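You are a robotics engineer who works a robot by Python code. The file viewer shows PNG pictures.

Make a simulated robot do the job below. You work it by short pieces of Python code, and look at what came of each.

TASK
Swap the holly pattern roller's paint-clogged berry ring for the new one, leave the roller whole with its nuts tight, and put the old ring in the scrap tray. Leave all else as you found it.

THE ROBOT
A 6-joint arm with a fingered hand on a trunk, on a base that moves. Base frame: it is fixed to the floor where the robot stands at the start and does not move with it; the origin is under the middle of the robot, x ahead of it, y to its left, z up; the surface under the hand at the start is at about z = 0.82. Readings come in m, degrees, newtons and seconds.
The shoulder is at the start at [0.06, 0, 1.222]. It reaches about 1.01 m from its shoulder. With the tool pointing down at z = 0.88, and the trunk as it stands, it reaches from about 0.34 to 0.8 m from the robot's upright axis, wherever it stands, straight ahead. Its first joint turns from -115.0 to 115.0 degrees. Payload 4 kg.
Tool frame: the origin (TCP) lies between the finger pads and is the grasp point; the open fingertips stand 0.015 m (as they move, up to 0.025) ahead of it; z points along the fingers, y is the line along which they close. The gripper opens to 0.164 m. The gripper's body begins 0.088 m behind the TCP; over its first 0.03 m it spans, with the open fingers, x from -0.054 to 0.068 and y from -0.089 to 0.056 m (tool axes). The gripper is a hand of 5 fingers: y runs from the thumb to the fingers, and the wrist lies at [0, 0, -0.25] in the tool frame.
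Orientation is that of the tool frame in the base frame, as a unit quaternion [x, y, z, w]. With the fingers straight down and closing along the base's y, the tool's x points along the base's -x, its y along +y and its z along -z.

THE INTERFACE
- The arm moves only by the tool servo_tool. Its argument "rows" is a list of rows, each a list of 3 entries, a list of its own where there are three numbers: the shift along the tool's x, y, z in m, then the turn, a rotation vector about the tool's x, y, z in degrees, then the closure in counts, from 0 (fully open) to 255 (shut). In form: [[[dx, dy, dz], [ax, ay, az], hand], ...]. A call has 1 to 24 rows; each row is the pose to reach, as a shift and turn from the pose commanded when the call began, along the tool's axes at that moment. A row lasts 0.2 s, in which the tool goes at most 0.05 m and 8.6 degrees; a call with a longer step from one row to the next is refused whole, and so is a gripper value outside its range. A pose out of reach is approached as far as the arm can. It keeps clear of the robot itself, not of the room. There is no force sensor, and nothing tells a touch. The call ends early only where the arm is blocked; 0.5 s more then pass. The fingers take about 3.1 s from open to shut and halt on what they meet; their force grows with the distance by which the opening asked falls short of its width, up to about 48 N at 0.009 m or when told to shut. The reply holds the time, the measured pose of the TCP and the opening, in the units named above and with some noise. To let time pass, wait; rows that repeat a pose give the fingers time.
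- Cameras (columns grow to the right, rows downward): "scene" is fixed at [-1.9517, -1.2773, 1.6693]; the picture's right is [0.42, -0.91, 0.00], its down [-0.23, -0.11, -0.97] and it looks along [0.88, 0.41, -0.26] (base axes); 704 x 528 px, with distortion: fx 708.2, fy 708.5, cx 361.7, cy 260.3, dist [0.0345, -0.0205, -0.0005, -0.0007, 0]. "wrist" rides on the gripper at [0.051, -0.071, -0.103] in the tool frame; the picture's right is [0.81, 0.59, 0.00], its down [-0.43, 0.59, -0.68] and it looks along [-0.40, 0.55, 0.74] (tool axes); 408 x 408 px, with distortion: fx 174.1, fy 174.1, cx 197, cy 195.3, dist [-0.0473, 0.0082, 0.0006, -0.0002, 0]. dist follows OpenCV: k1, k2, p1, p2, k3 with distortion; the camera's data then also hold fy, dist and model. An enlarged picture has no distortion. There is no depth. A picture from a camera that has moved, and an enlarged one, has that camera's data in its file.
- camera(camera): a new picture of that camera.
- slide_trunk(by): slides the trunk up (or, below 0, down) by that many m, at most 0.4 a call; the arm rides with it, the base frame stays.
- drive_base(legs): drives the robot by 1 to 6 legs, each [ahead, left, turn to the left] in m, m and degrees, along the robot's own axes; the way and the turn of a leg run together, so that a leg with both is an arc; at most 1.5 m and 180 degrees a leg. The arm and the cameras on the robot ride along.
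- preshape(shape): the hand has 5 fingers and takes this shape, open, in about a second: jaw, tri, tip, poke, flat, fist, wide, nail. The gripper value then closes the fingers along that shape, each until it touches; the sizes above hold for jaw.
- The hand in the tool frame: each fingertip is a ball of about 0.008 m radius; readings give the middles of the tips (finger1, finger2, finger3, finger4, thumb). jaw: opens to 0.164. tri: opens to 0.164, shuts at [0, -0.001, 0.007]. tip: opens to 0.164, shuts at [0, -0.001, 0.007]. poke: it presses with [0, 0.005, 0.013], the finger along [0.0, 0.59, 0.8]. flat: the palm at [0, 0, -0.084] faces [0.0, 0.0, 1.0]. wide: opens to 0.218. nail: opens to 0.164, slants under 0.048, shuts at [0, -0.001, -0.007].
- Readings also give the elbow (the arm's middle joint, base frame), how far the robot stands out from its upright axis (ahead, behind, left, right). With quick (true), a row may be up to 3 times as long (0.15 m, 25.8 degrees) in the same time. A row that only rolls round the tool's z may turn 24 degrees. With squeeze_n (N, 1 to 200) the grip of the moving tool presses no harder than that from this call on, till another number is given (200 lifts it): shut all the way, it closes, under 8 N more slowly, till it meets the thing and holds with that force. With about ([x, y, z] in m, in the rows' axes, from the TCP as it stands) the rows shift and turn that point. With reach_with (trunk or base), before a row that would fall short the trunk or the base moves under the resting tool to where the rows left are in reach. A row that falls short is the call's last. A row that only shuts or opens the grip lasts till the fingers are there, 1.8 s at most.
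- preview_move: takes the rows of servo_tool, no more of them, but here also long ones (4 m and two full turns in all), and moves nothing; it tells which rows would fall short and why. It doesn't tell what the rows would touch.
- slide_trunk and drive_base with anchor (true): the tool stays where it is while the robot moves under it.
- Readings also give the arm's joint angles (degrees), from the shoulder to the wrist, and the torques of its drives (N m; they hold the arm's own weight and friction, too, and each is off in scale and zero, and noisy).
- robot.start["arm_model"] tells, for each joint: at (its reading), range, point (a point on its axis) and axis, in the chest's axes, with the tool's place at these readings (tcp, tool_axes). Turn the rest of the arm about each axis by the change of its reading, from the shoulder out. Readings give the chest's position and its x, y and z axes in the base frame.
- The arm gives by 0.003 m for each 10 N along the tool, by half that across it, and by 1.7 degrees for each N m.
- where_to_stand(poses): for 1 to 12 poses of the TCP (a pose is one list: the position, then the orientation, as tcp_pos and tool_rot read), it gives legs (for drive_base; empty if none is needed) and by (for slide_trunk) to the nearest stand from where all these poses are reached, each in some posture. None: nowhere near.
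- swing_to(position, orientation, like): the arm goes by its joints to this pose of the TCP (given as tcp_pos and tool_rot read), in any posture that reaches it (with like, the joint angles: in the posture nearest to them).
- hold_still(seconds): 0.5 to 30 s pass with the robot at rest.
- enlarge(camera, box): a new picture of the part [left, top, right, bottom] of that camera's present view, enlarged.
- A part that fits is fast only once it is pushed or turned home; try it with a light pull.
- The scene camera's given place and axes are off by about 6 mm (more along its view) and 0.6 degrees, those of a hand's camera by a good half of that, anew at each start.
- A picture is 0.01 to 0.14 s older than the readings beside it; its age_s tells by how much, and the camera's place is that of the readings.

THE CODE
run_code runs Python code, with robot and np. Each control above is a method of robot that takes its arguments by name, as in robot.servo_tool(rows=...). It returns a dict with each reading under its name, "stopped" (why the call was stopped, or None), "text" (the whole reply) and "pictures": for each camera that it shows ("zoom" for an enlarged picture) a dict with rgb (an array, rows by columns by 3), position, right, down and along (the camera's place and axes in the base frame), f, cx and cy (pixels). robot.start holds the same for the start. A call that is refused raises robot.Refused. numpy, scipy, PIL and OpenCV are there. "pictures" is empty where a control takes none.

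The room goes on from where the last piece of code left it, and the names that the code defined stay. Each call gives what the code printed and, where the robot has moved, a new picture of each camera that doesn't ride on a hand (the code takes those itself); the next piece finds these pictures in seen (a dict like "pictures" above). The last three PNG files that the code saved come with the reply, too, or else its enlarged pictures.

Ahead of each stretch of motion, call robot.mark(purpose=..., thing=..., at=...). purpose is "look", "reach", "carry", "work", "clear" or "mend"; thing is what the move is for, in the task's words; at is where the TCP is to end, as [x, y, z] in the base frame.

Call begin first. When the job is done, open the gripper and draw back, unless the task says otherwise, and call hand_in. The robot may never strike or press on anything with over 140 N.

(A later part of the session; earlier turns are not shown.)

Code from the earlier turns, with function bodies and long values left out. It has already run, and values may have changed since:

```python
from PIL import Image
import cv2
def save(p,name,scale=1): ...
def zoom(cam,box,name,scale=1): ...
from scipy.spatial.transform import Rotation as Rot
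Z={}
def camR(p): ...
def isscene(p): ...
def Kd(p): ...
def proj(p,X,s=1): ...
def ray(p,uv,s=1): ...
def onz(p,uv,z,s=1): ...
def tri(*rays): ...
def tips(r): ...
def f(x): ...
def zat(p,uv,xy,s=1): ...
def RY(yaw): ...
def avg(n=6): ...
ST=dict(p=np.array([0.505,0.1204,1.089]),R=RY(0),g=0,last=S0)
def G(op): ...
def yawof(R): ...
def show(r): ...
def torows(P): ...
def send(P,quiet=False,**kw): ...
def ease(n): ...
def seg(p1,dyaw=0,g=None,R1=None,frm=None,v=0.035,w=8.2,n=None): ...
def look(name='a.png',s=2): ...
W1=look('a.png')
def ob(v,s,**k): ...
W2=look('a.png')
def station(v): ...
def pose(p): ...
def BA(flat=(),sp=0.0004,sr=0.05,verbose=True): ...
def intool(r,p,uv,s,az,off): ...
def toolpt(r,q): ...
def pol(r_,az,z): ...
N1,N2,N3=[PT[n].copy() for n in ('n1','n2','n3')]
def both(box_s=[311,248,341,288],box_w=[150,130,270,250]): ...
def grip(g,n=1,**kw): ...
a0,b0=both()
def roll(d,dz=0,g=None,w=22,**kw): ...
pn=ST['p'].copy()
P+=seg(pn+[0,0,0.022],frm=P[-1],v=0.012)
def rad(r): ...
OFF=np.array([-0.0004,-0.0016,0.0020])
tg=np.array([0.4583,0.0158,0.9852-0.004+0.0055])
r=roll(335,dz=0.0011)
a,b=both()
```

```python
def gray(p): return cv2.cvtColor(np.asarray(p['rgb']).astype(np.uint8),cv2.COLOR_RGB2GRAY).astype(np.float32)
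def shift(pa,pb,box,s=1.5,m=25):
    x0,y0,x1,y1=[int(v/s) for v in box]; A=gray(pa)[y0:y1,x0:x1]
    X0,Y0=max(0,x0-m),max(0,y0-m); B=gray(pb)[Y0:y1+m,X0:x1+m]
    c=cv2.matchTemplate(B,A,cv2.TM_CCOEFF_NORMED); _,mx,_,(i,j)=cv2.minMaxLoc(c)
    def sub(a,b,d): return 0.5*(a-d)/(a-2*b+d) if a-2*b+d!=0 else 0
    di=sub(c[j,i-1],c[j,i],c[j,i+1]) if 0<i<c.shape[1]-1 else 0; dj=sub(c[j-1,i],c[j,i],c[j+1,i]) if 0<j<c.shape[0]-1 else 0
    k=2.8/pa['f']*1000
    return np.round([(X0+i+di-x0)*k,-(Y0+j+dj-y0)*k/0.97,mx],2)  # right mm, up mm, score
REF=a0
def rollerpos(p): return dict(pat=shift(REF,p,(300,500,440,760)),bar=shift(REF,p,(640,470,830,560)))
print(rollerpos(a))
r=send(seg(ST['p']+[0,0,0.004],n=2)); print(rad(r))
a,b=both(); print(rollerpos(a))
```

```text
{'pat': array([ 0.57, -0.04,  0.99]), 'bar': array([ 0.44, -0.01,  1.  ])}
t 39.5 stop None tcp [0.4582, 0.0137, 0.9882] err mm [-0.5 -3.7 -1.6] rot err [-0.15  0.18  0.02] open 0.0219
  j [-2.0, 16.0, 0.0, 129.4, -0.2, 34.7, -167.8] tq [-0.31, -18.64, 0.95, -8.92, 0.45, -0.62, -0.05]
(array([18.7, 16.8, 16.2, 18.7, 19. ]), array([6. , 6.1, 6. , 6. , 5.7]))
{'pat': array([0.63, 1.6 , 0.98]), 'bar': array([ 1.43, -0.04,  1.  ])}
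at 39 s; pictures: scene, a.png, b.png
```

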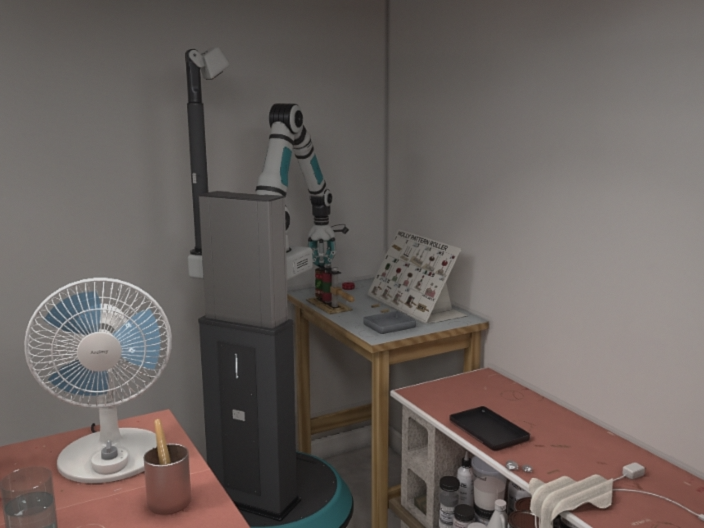

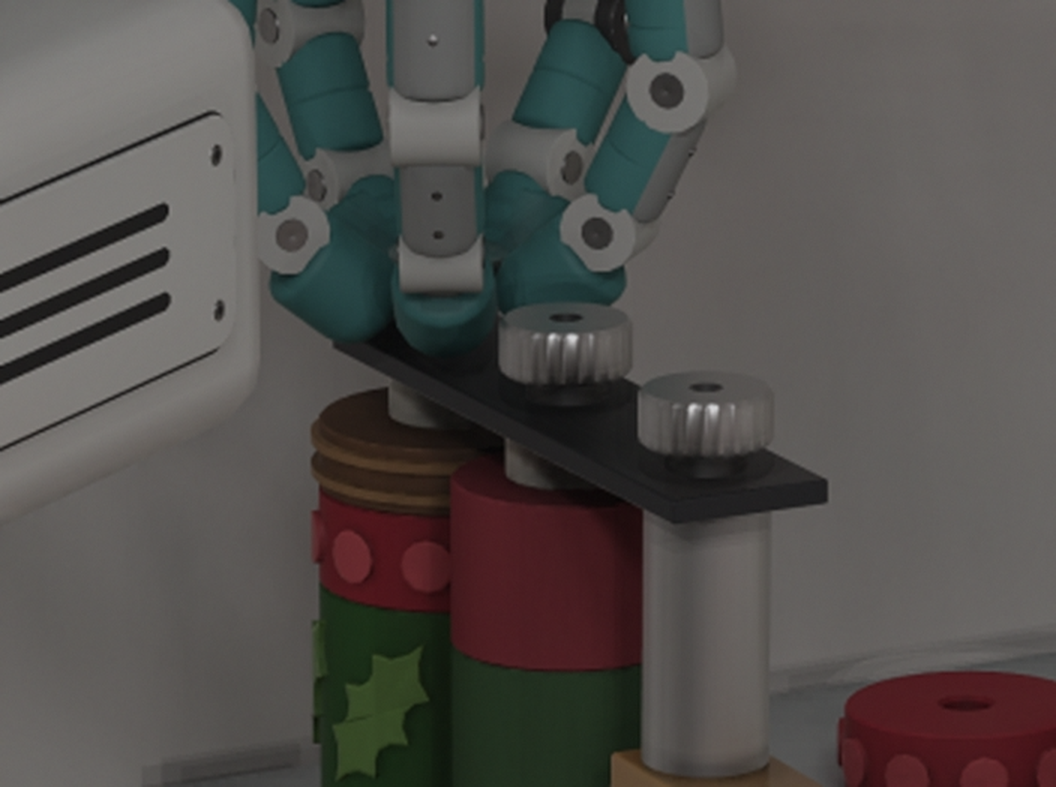

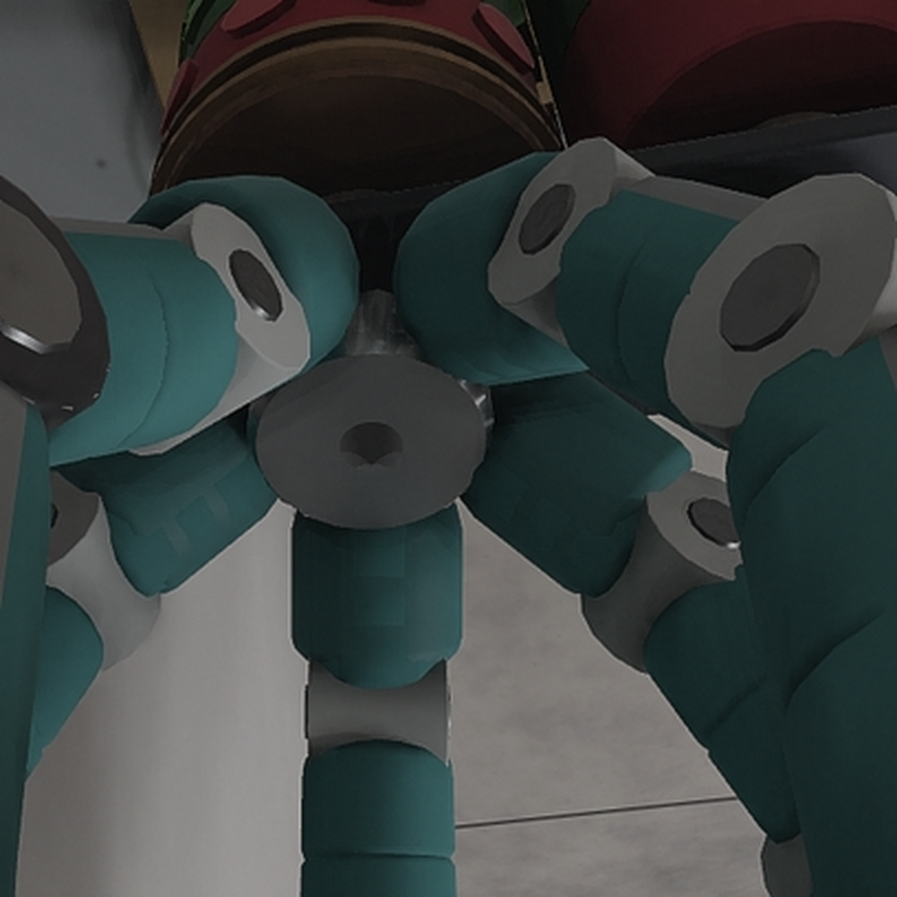

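```python
P=seg(ST['p']+[0,0,-0.003],n=1); P+=[(P[-1][0],P[-1][1],G(0.033))]
r=send(P); print(rad(r))
r=roll(-335); print(rad(r))
a,b=both(); print(rollerpos(a))
```

```text
t 41.1 stop None tcp [0.4581, 0.0157, 0.9882] err mm [-0.6 -1.7  1.4] rot err [-0.24  0.1   0.02] open 0.0331
  j [-2.1, 16.2, 0.0, 129.2, -0.2, 34.6, -167.8] tq [0.56, -14.19, 0.65, -5.58, 0.23, -0.11, -0.08]
(array([23.8, 23.5, 24.3, 24.8, 24. ]), array([5.4, 7. , 7. , 7.6, 5.9]))
t 45.1 stop None tcp [0.4576, 0.0157, 0.9891] err mm [-1.1 -1.7  2.3] rot err [-0.02  0.16 -0.14] open 0.0332
  j [-2.1, 16.3, 0.0, 129.1, 0.0, 34.9, 167.2] tq [0.29, -13.18, 0.78, -5.31, 0.14, 0.13, -0.1]
(array([23.8, 24. , 23.3, 23.8, 24. ]), array([5.4, 6.3, 6.2, 6.6, 5.9]))
{'pat': array([0.07, 0.13, 0.99]), 'bar': array([-0.16,  0.07,  1.  ])}
at 45 s; pictures: scene, a.png, b.png
```

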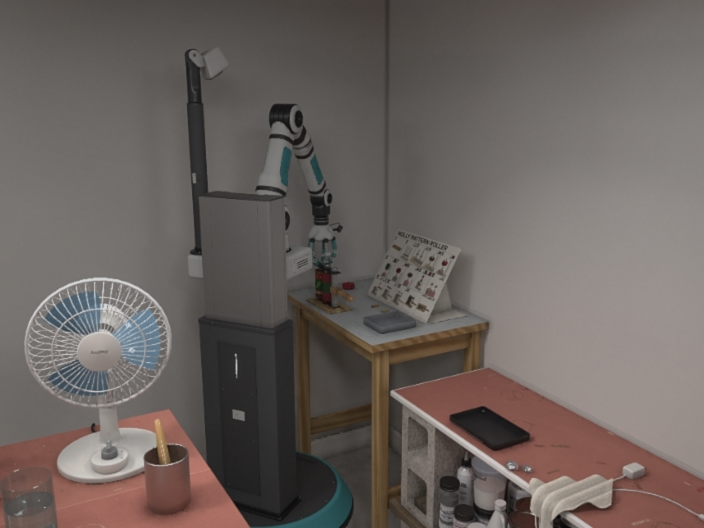

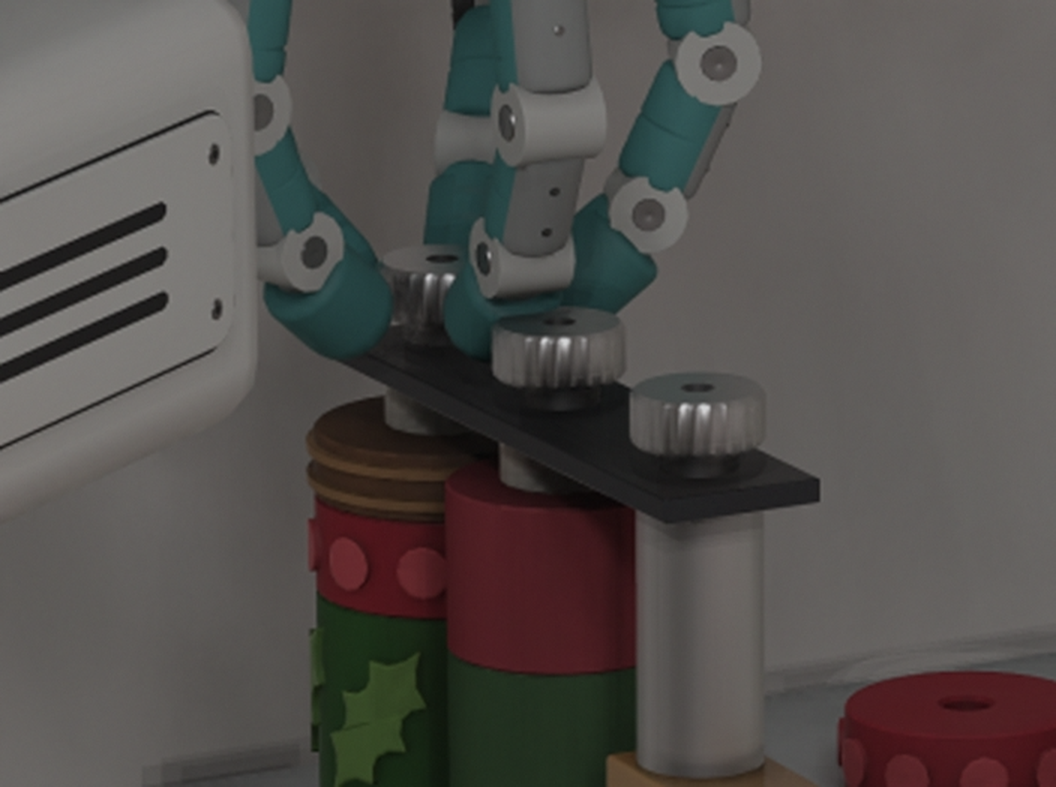

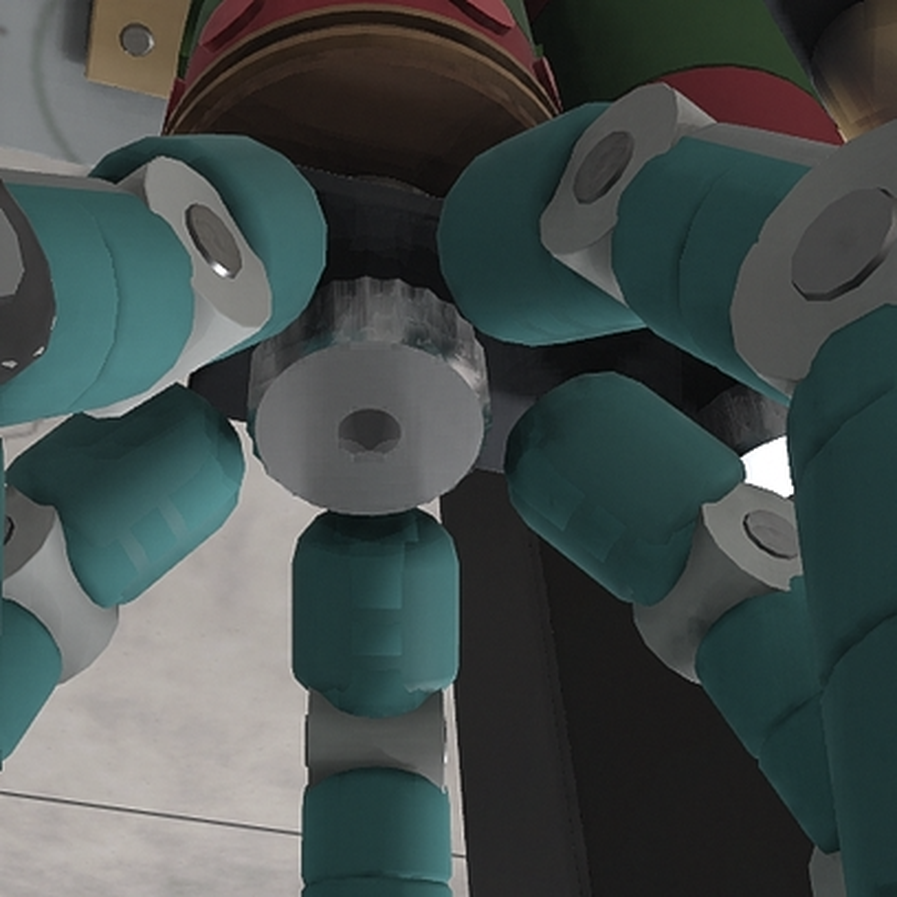

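```python
def stroke(d,dz,pull=0,sq=15):
    P=[(ST['p'],ST['R'],255)]; P+=seg(ST['p']+[0,0,dz],dyaw=d,w=22,frm=P[-1])
    if pull: P+=seg(P[-1][0]+[0,0,pull],frm=P[-1],n=1)
    r=send(P,squeeze_n=sq); print(rad(r)); return r
r=stroke(335,0.001,pull=0.003)
a,b=both(); print(rollerpos(a))
```

```text
t 50.0 stop None tcp [0.4565, 0.0142, 0.99] err mm [-2.2 -3.2 -0.8] rot err [ 0.25  0.06 -0.14] open 0.0224
  j [-1.8, 15.8, 0.0, 129.4, 0.4, 34.9, -168.4] tq [1.37, -17.26, 0.58, -7.3, 0.23, -0.27, -0.08]
(array([17.9, 17.1, 16.6, 17.3, 18.9]), array([5.9, 6.4, 5.9, 7.3, 5.7]))
{'pat': array([0.93, 0.81, 0.99]), 'bar': array([ 0.93, -0.22,  1.  ])}
at 50 s; pictures: scene, a.png, b.png
```

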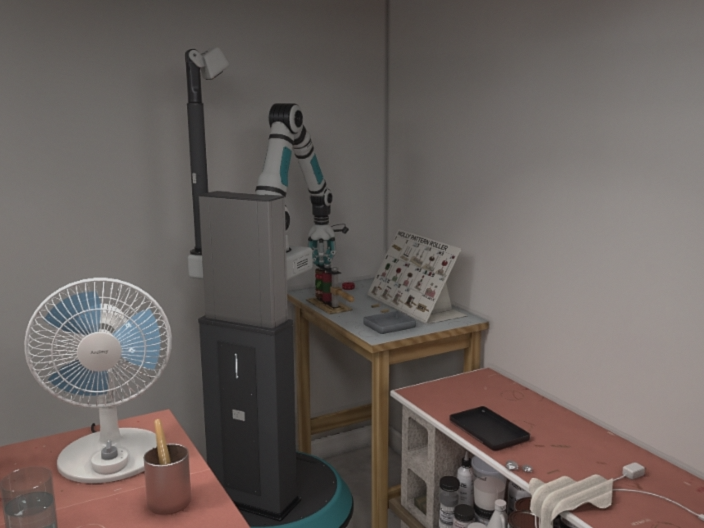

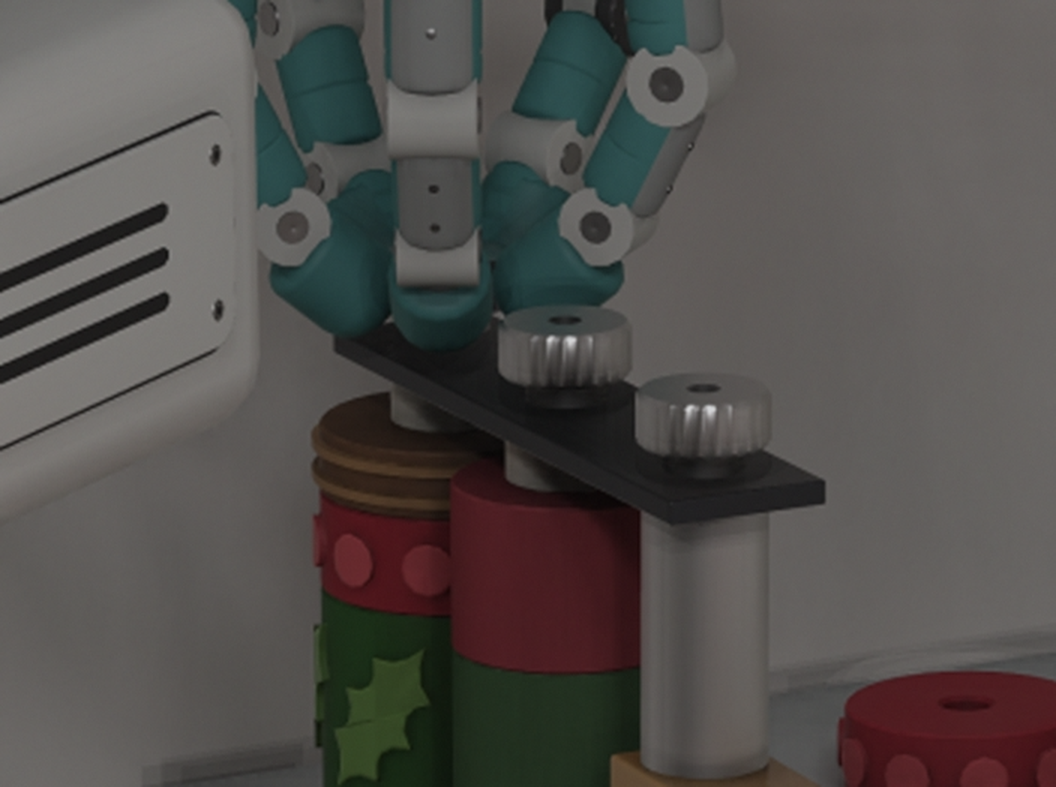

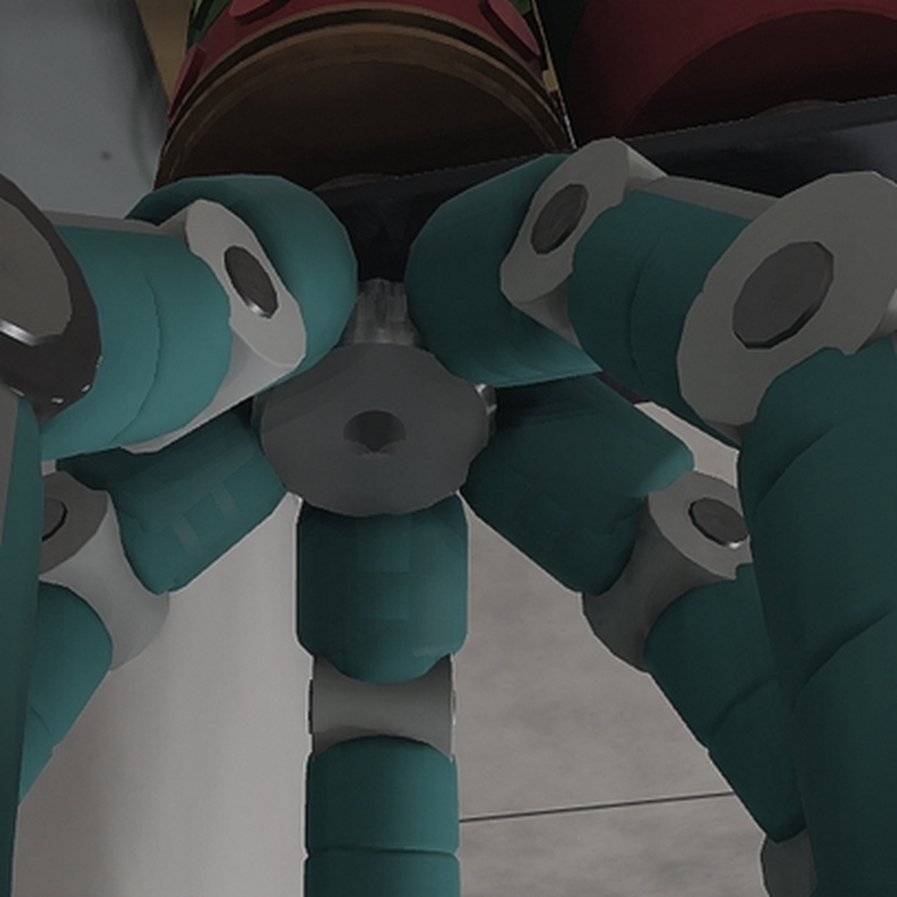

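```python
def back(d,dz=0,op=0.033):
    P=seg(ST['p']+[0,0,dz],n=1) if dz else []
    f=P[-1] if P else (ST['p'],ST['R'],ST['g'])
    P+=[(f[0],f[1],G(op))]; P+=seg(f[0],dyaw=d,w=22,frm=P[-1])
    r=send(P); print(rad(r)); return r
r=back(-335,dz=-0.0035)
a,b=both(); Image.open('a.png').save('c.png'); print(rollerpos(a))
r=stroke(335,0.001,pull=0.003)
a,b=both(); print(rollerpos(a))
```

```text
t 55.2 stop None tcp [0.4579, 0.017, 0.9905] err mm [-0.8 -0.4  3.2] rot err [-0.04  0.32  0.02] open 0.0325
  j [-2.1, 16.2, 0.0, 129.0, 0.2, 35.1, 166.9] tq [0.27, -14.08, 0.8, -5.78, 0.17, 0.0, -0.13]
(array([23.4, 23.9, 24.6, 25. , 24. ]), array([6. , 5.9, 7. , 6.9, 6.8]))
{'pat': array([ 0.52, -0.03,  0.99]), 'bar': array([ 0.2 , -0.03,  1.  ])}
t 60.1 stop None tcp [0.4576, 0.0145, 0.9905] err mm [-1.1 -2.9 -0.8] rot err [ 0.16 -0.01  0.02] open 0.0203
  j [-2.1, 15.7, 0.0, 129.4, 0.2, 34.8, -168.2] tq [1.45, -16.27, 0.91, -6.82, -0.03, 0.19, -0.09]
(array([18.5, 17. , 16.6, 16.6, 18.2]), array([6. , 6.6, 5.3, 6.1, 6.7]))
{'pat': array([0.25, 0.4 , 0.99]), 'bar': array([ 0.55, -0.23,  1.  ])}
at 60 s; pictures: scene, c.png, a.png, b.png
```

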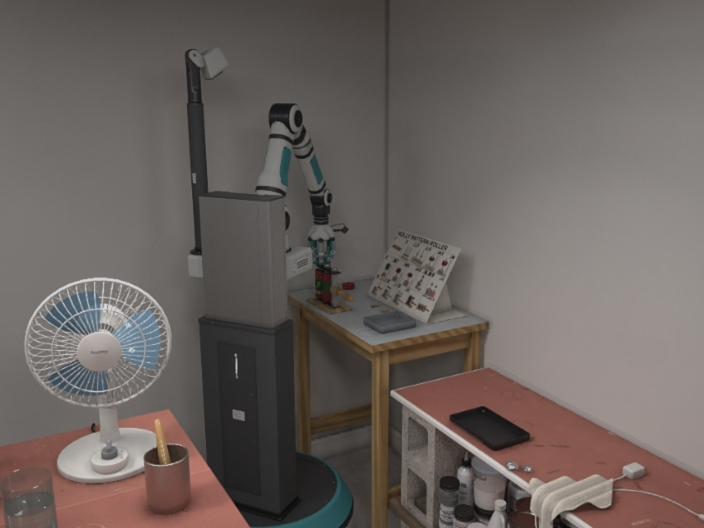

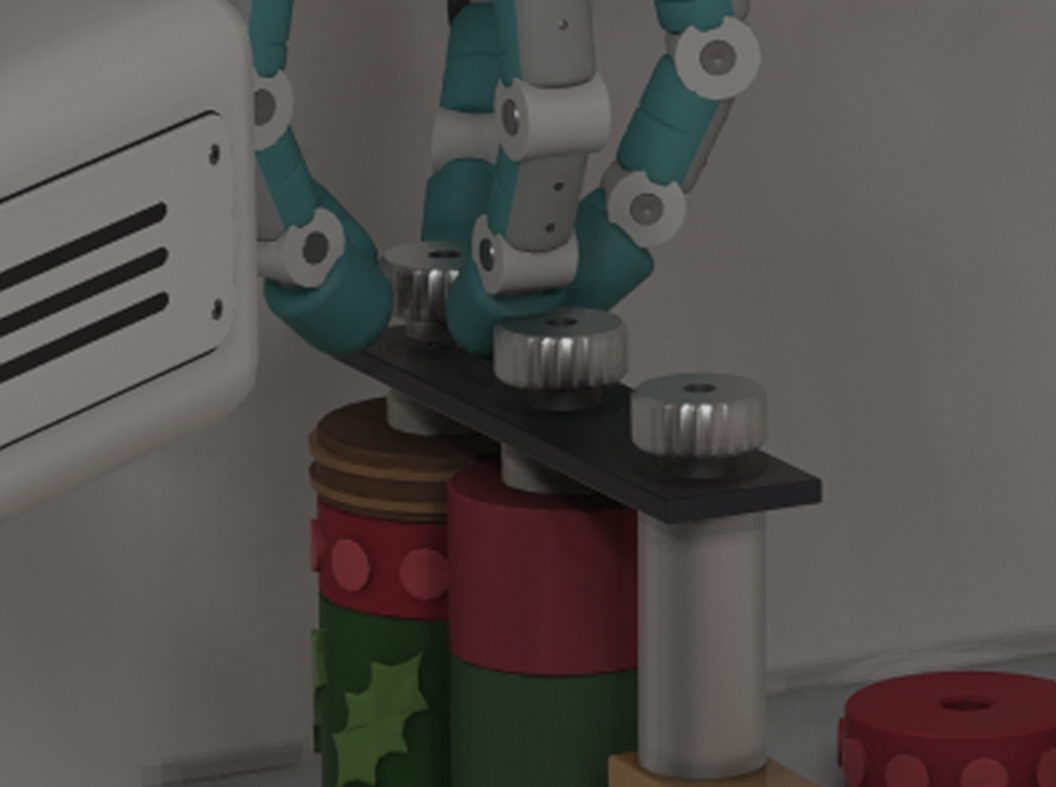

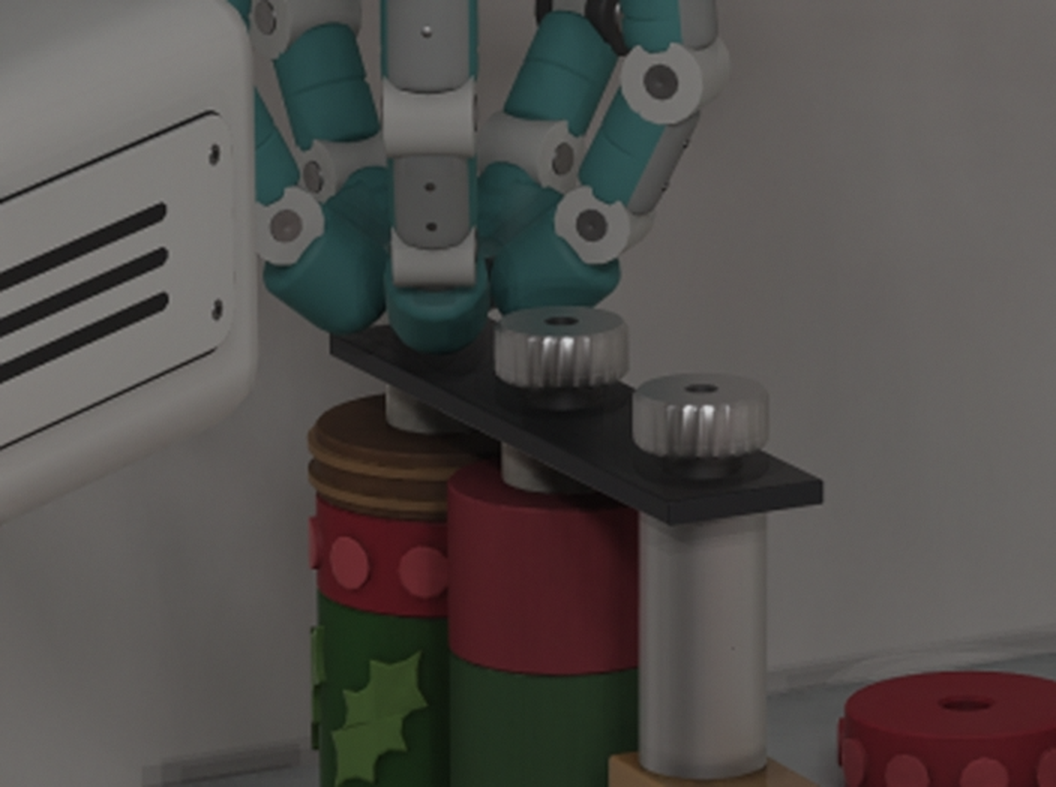

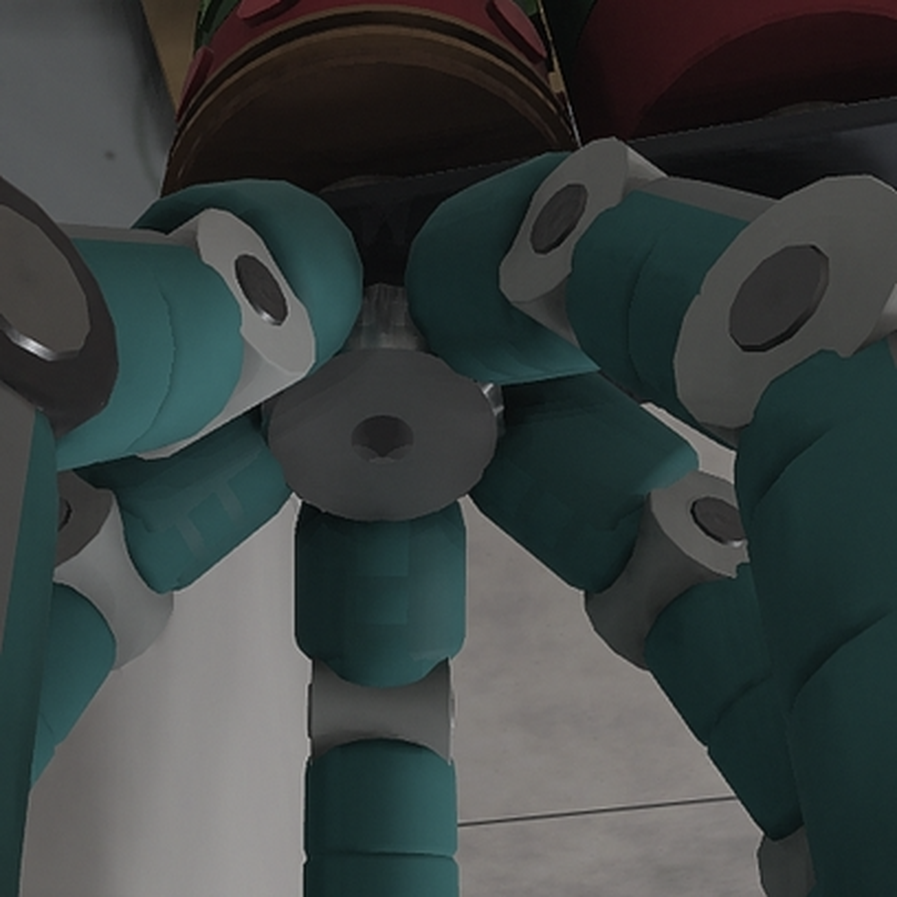

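```python
r=send(seg(ST['p']+[0,0,0.002],n=1))
a,b=both(); print(rollerpos(a))
```

```text
t 60.6 stop None tcp [0.4581, 0.0155, 0.9924] err mm [-0.6 -1.9 -0.9] rot err [ 0.16 -0.01 -0.14] open 0.0198
  j [-1.9, 15.6, 0.0, 129.3, 0.2, 35.0, -168.2] tq [0.78, -17.48, 0.72, -8.0, 0.36, -0.29, -0.16]
{'pat': array([0.96, 1.3 , 0.98]), 'bar': array([ 1.1 , -0.37,  1.  ])}
at 61 s; pictures: scene, a.png, b.png
```

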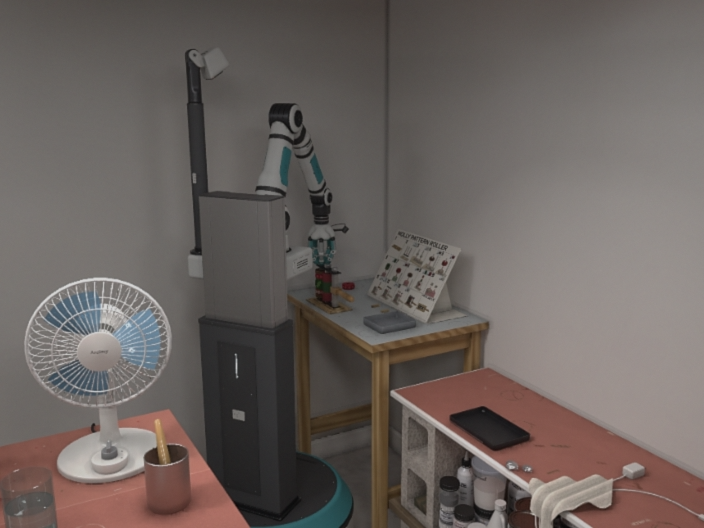

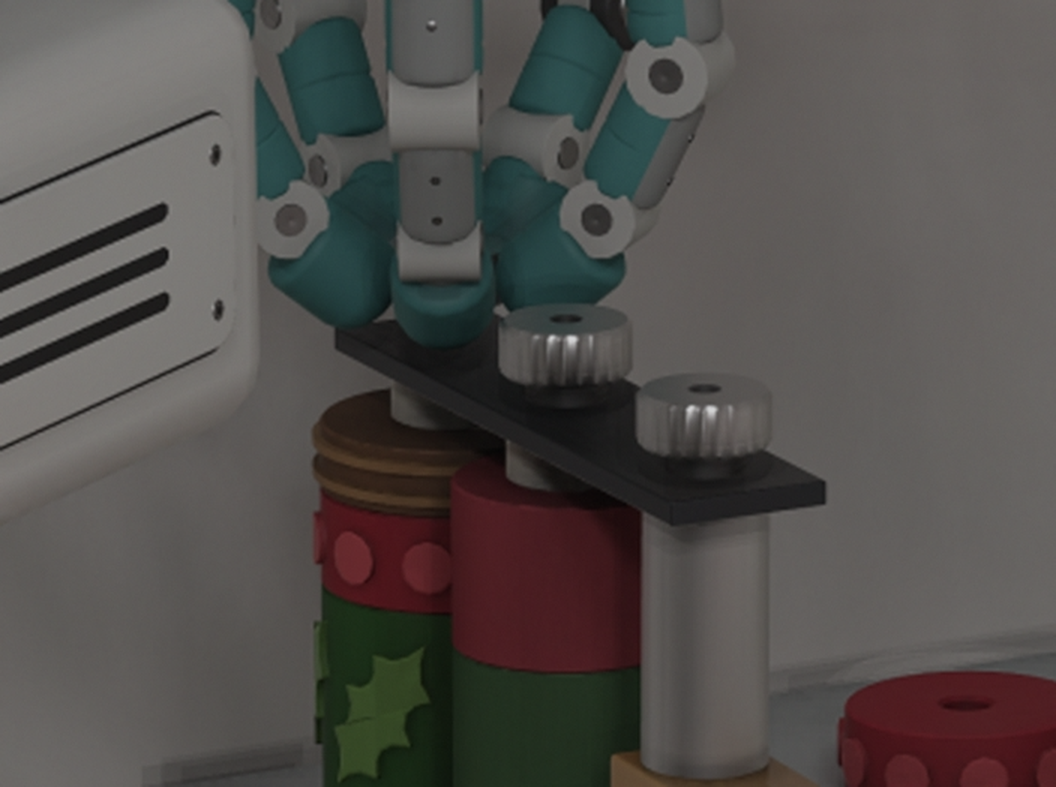

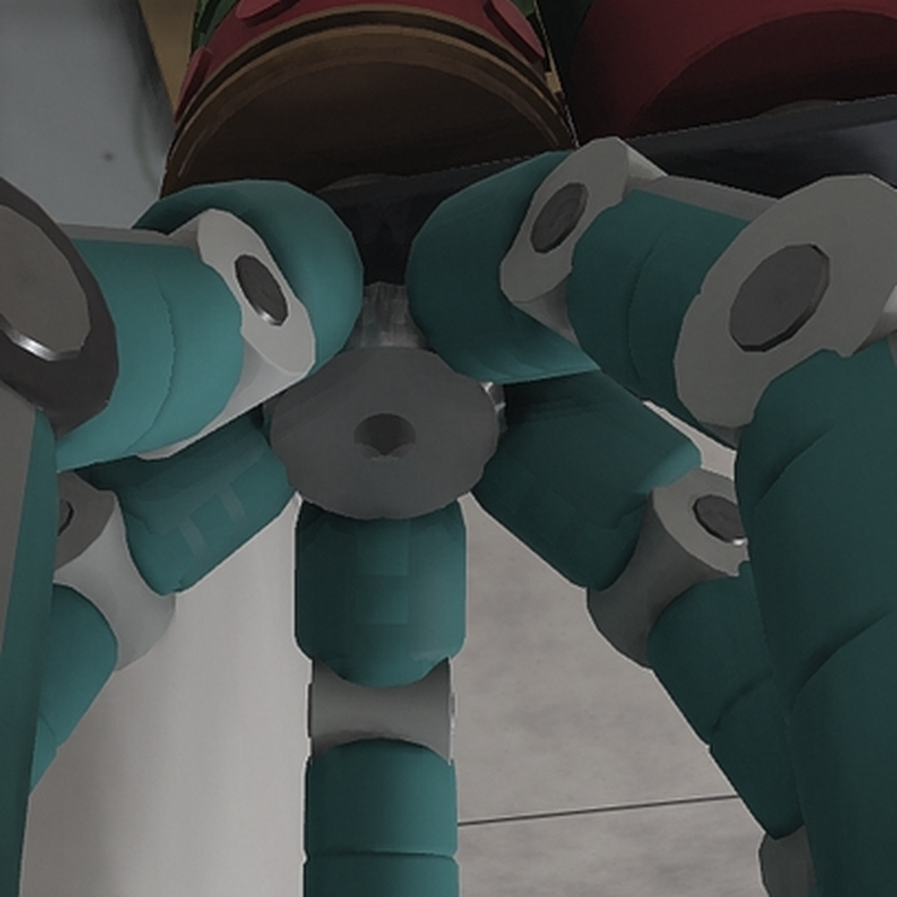

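```python
r=back(-335,dz=-0.005)
a,b=both(); Image.open('a.png').save('c.png'); print(rollerpos(a))
def hole(p,guess,s=1.5,wx=22,wy=10):
    g=gray(p); x,y=guess[0]/s,guess[1]/s
    x0,x1,y0,y1=int(x-wx/s),int(x+wx/s)+1,int(y-wy/s),int(y+wy/s)+1
    A=g[y0:y1,x0:x1]; t=(np.percentile(A,70)+A.min())/2; W=np.clip(t-A,0,None)
    yy,xx=np.mgrid[y0:y1,x0:x1]; return np.round((np.array([(W*xx).sum(),(W*yy).sum()])/W.sum()+0.5)*s-0.5,1)
print(hole(a,(442,250)))
r=stroke(335,0.001,pull=0.004)
a,b=both(); print(rollerpos(a))
```

```text
t 65.8 stop None tcp [0.4572, 0.0158, 0.9904] err mm [-1.5 -1.6  2.1] rot err [ 0.12  0.34 -0.3 ] open 0.0329
  j [-2.0, 16.0, 0.0, 129.1, 0.2, 35.2, 167.1] tq [0.37, -14.7, 0.74, -5.52, 0.14, -0.19, -0.13]
(array([24.6, 23.6, 25.1, 24.3, 23.8]), array([7.1, 6.7, 7.1, 5.8, 5.9]))
{'pat': array([0.5 , 0.02, 0.99]), 'bar': array([ 0.27, -0.03,  1.  ])}
[445.7 249.8]
t 70.7 stop None tcp [0.4581, 0.0148, 0.9952] err mm [-0.6 -2.6  1.9] rot err [-0.4   0.12 -0.07] open 0.0214
  j [-2.2, 15.3, 0.0, 129.0, -0.5, 35.8, -167.5] tq [0.9, -14.42, 0.61, -5.79, 0.2, -0.18, -0.07]
(array([17.3, 16.1, 17.4, 19. , 18.4]), array([6.3, 5.9, 6.6, 6. , 6.1]))
{'pat': array([ 0.08, -0.12,  0.99]), 'bar': array([ 0.25, -0.04,  1.  ])}
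at 71 s; pictures: scene, c.png, a.png, b.png
```

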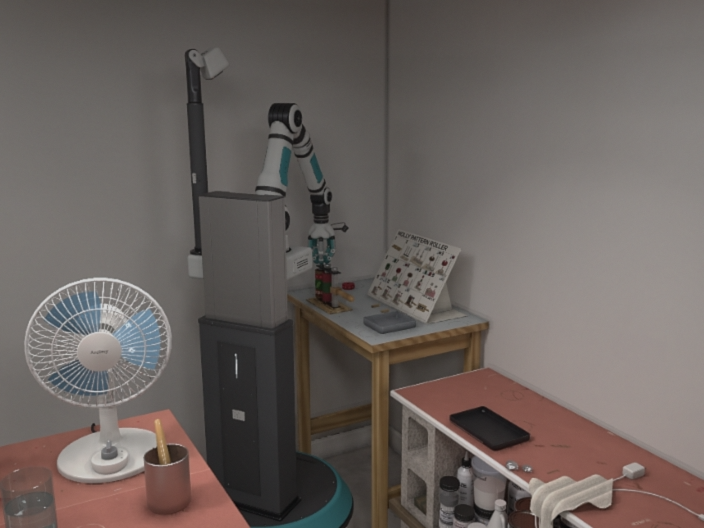

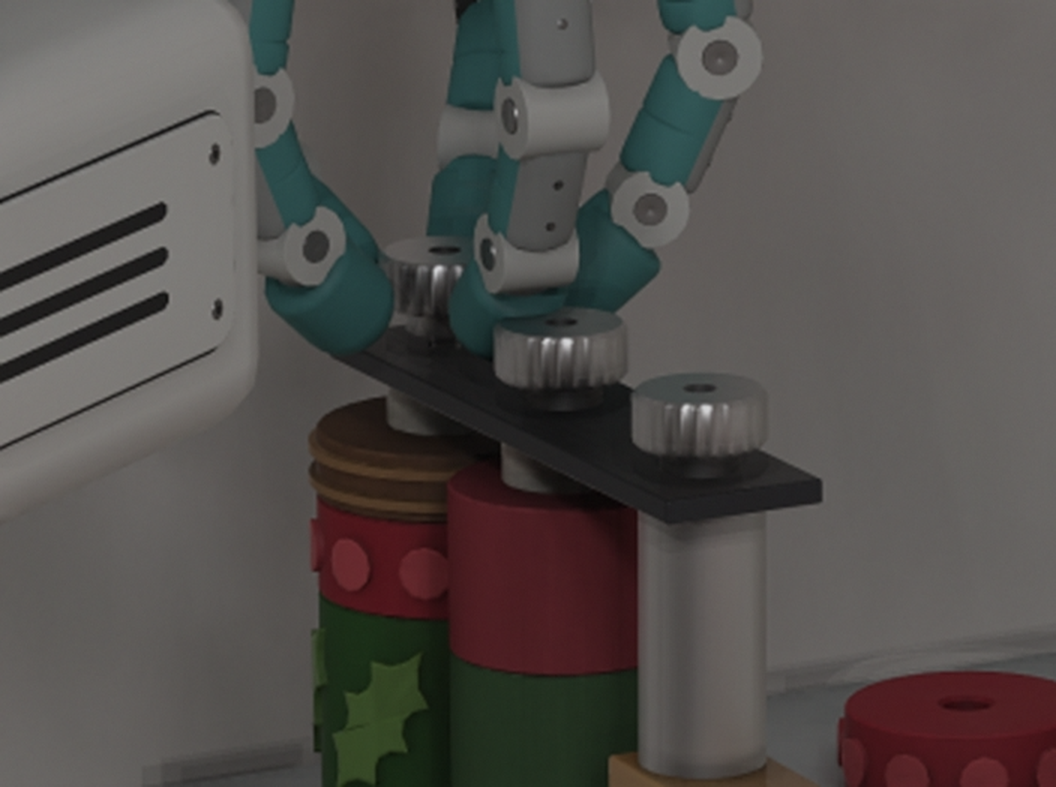

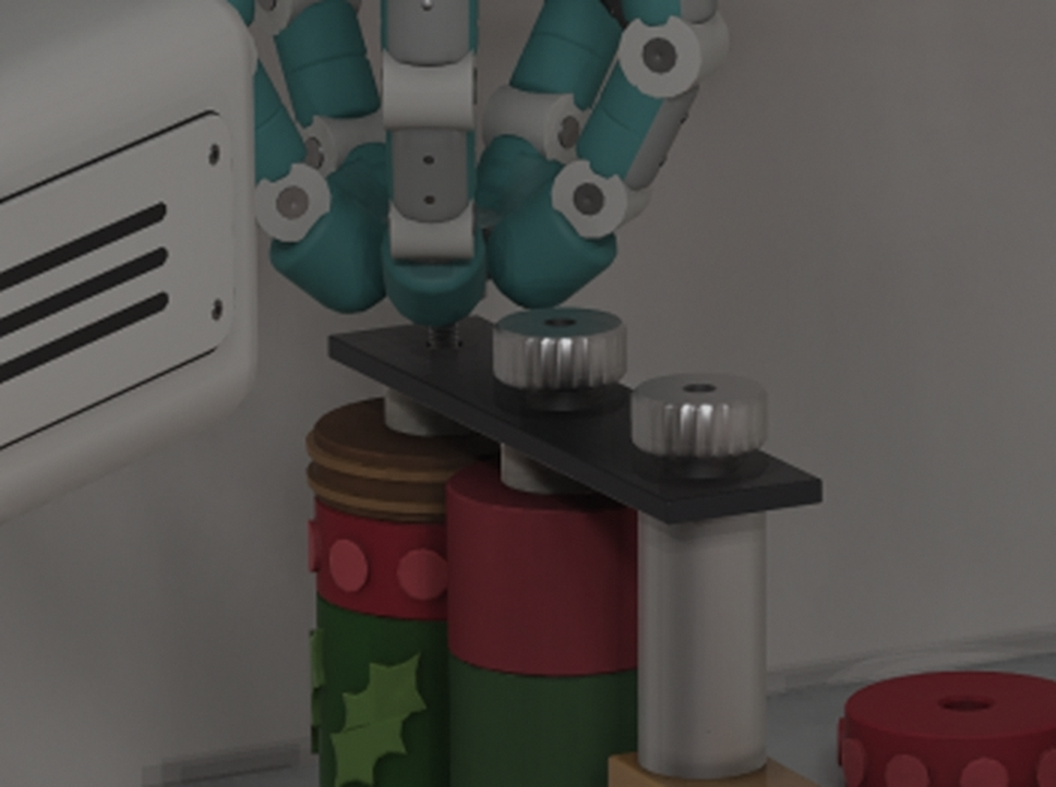

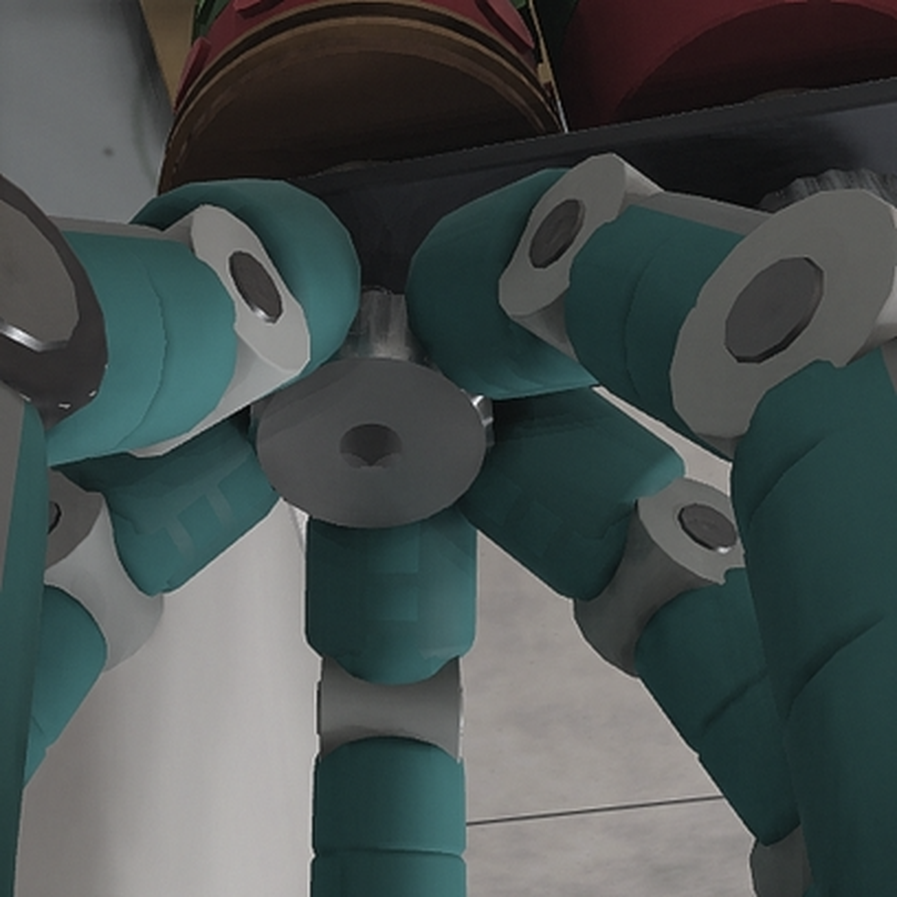

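```python
U=(N1-N3); U[2]=0; U/=np.linalg.norm(U); NN=np.array([U[1],-U[0],0]); A0=np.array([N1[0],N1[1],0]); ZT=0.8179
def T_(u,n,z): return A0+u*U+n*NN+np.array([0,0,z])
def un(p): d=np.array(p)-A0; return np.array([d@U,d@NN,p[2]])
def onaxis(r,p,uv,s):
    c,v=ray(p,uv,s); R=Rot.from_quat(r['tool_rot']); X,e=tri((c,v),(np.array(r['tcp_pos']),R.apply([0,0,1])))
    return R.inv().apply(X-np.array(r['tcp_pos'])),e
print(U,onaxis(r,b,(371,446),2.2))
def path(pts,dyaw=0,g=None,R1=None,frm=None,v=0.035,w=8.2,rad_=0.03,yawspan=(0,1),gspan=(0,1),amax=0.010,vend=None):
    """polyline with rounded corners, smooth speed; turn and grip spread along it"""
    p0,Ra,g0=frm if frm else (ST['p'],ST['R'],ST['g']); g=g0 if g is None else g
    pts=[np.array(p0,float)]+[np.array(p,float) for p in pts]
    C=[pts[0]]
    for i in range(1,len(pts)-1):
        a_,b_,c_=pts[i-1],pts[i],pts[i+1]; la,lc=np.linalg.norm(a_-b_),np.linalg.norm(c_-b_)
        ra=min(rad_,la*0.5); rc=min(rad_,lc*0.5)
        q0=b_+(a_-b_)/la*ra; q2=b_+(c_-b_)/lc*rc
        C+=[(1-t)**2*q0+2*t*(1-t)*b_+t*t*q2 for t in np.linspace(0,1,12)]
    C.append(pts[-1]); C=np.array(C); s=np.r_[0,np.cumsum(np.linalg.norm(np.diff(C,axis=0),axis=1)+1e-9)]; L=s[-1]
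    rv=np.array([0,0,dyaw],float) if R1 is None else (R1*Ra.inv()).as_rotvec(degrees=True)
    def sm(x,sp): return float(np.clip((x-sp[0])/(sp[1]-sp[0]),0,1))
    ss=np.linspace(0,L,400); vm=np.full(400,v); ang=np.linalg.norm(rv)
    if ang>0.01:
        m=(ss/L>=yawspan[0]-0.03)&(ss/L<=yawspan[1]+0.03); vm[m]=np.minimum(vm[m],w/ang*L*(yawspan[1]-yawspan[0]))
    if vend: vm[ss>L-vend[0]]=np.minimum(vm[ss>L-vend[0]],vend[1])
    ds=L/399; vm[0]=vm[-1]=min(0.002,vm[0],vm[-1])
    for i in range(1,400): vm[i]=min(vm[i],np.sqrt(vm[i-1]**2+2*amax*ds))
    for i in range(398,-1,-1): vm[i]=min(vm[i],np.sqrt(vm[i+1]**2+2*amax*ds))
    t=np.r_[0,np.cumsum(ds/((vm[1:]+vm[:-1])/2))]; n=int(np.ceil(t[-1])); si=np.interp(np.arange(1,n+1)/n*t[-1],t,ss)
    return [(np.array([np.interp(x,s,C[:,k]) for k in range(3)]),Rot.from_rotvec(rv*sm(x/L,yawspan),degrees=True)*Ra,g0+(g-g0)*sm(x/L,gspan)) for x in si]
NUTH=0.0168
PARK=[T_(0.005,0.112,ZT),T_(-0.053,0.112,ZT),T_(-0.111,0.112,ZT)]
print(PARK,yawof(ST['R']))
# the card's lean
ct=tri(ray(Z['table'],(867,66),1.5),(T_(*un(onz(Z['table'],(700,420),ZT,1.5))),NN*0.5+np.array([0,0,0.866])))
print('card corner',un(onz(Z['table'],(700,420),ZT,1.5)),un(onz(Z['table'],(418,285),ZT,1.5)))
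c,v=ray(Z['table'],(867,66),1.5); u0=un(onz(Z['table'],(700,420),ZT,1.5))[0]; t=(u0-(c-A0)@U)/(v@U); print('card top',un(c+t*v))
print('blocks',[un(onz(Z['w1d'],uv,ZT+0.008,2.5)) for uv in [(653,553),(686,535),(745,654),(386,686),(417,668),(482,775)]])
print('wall',un(onz(W1,(645,100),ZT,2)),un(onz(W1,(660,220),ZT,2)),un(onz(W2,(125,192),ZT,2)),un(onz(W2,(113,190),ZT,2)))
```

```text
[0.5817 0.8134 0.    ] (array([0.   , 0.   , 0.002]), [0.0, 0.0])
[array([ 0.5521, -0.0449,  0.8179]), array([ 0.5183, -0.0921,  0.8179]), array([ 0.4846, -0.1393,  0.8179])] 80.00000000000001
card corner [-0.4215  0.2135  0.8179] [-0.0048  0.2044  0.8179]
card top [-0.4215  0.3619  1.0795]
blocks [array([-0.1693,  0.1343,  0.8259]), array([-0.1606,  0.1338,  0.8259]), array([-0.1687,  0.1669,  0.8259]), array([-0.2418,  0.1352,  0.8259]), array([-0.2324,  0.1345,  0.8259]), array([-0.2412,  0.1672,  0.8259])]
wall [0.2046 0.0345 0.8179] [0.2087 0.1442 0.8179] [ 0.2104 -0.0739  0.8179] [ 0.2195 -0.0761  0.8179]
at 71 s; pictures: none, as the robot has not moved
```

```python
tg=PARK[0]+[0,0,NUTH+0.002]
robot.mark(purpose='carry',thing='first thumb nut',at=[round(float(x),4) for x in tg])
p=ST['p']; c=tg-OFF
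P=path([[p[0],p[1],1.025],[c[0],c[1],1.01],c],dyaw=-70,yawspan=(0.06,0.8),rad_=0.05,vend=(0.012,0.006)); print(len(P))
r=send(P); print(rad(r))
Z['pk1']=zoom('scene',[335,275,385,315],'a.png',1.5); b=zoom('wrist',[150,130,270,250],'b.png',2.2)
```

```text
15
t 74.2 stop None tcp [0.5525, -0.0462, 0.8361] err mm [ 0.  -2.9  1.4] rot err [0.11 0.01 0.21] open 0.0219
  j [5.5, 46.6, 0.0, 107.8, 0.5, 25.4, -106.2] tq [1.06, -20.03, 0.51, -4.25, 0.16, -0.14, -0.12]
(array([14.7, 14.9, 18.3, 20.4, 18.4]), array([5.4, 5.3, 7.4, 7.3, 6.1]))
at 74 s; pictures: scene, a.png, b.png
```

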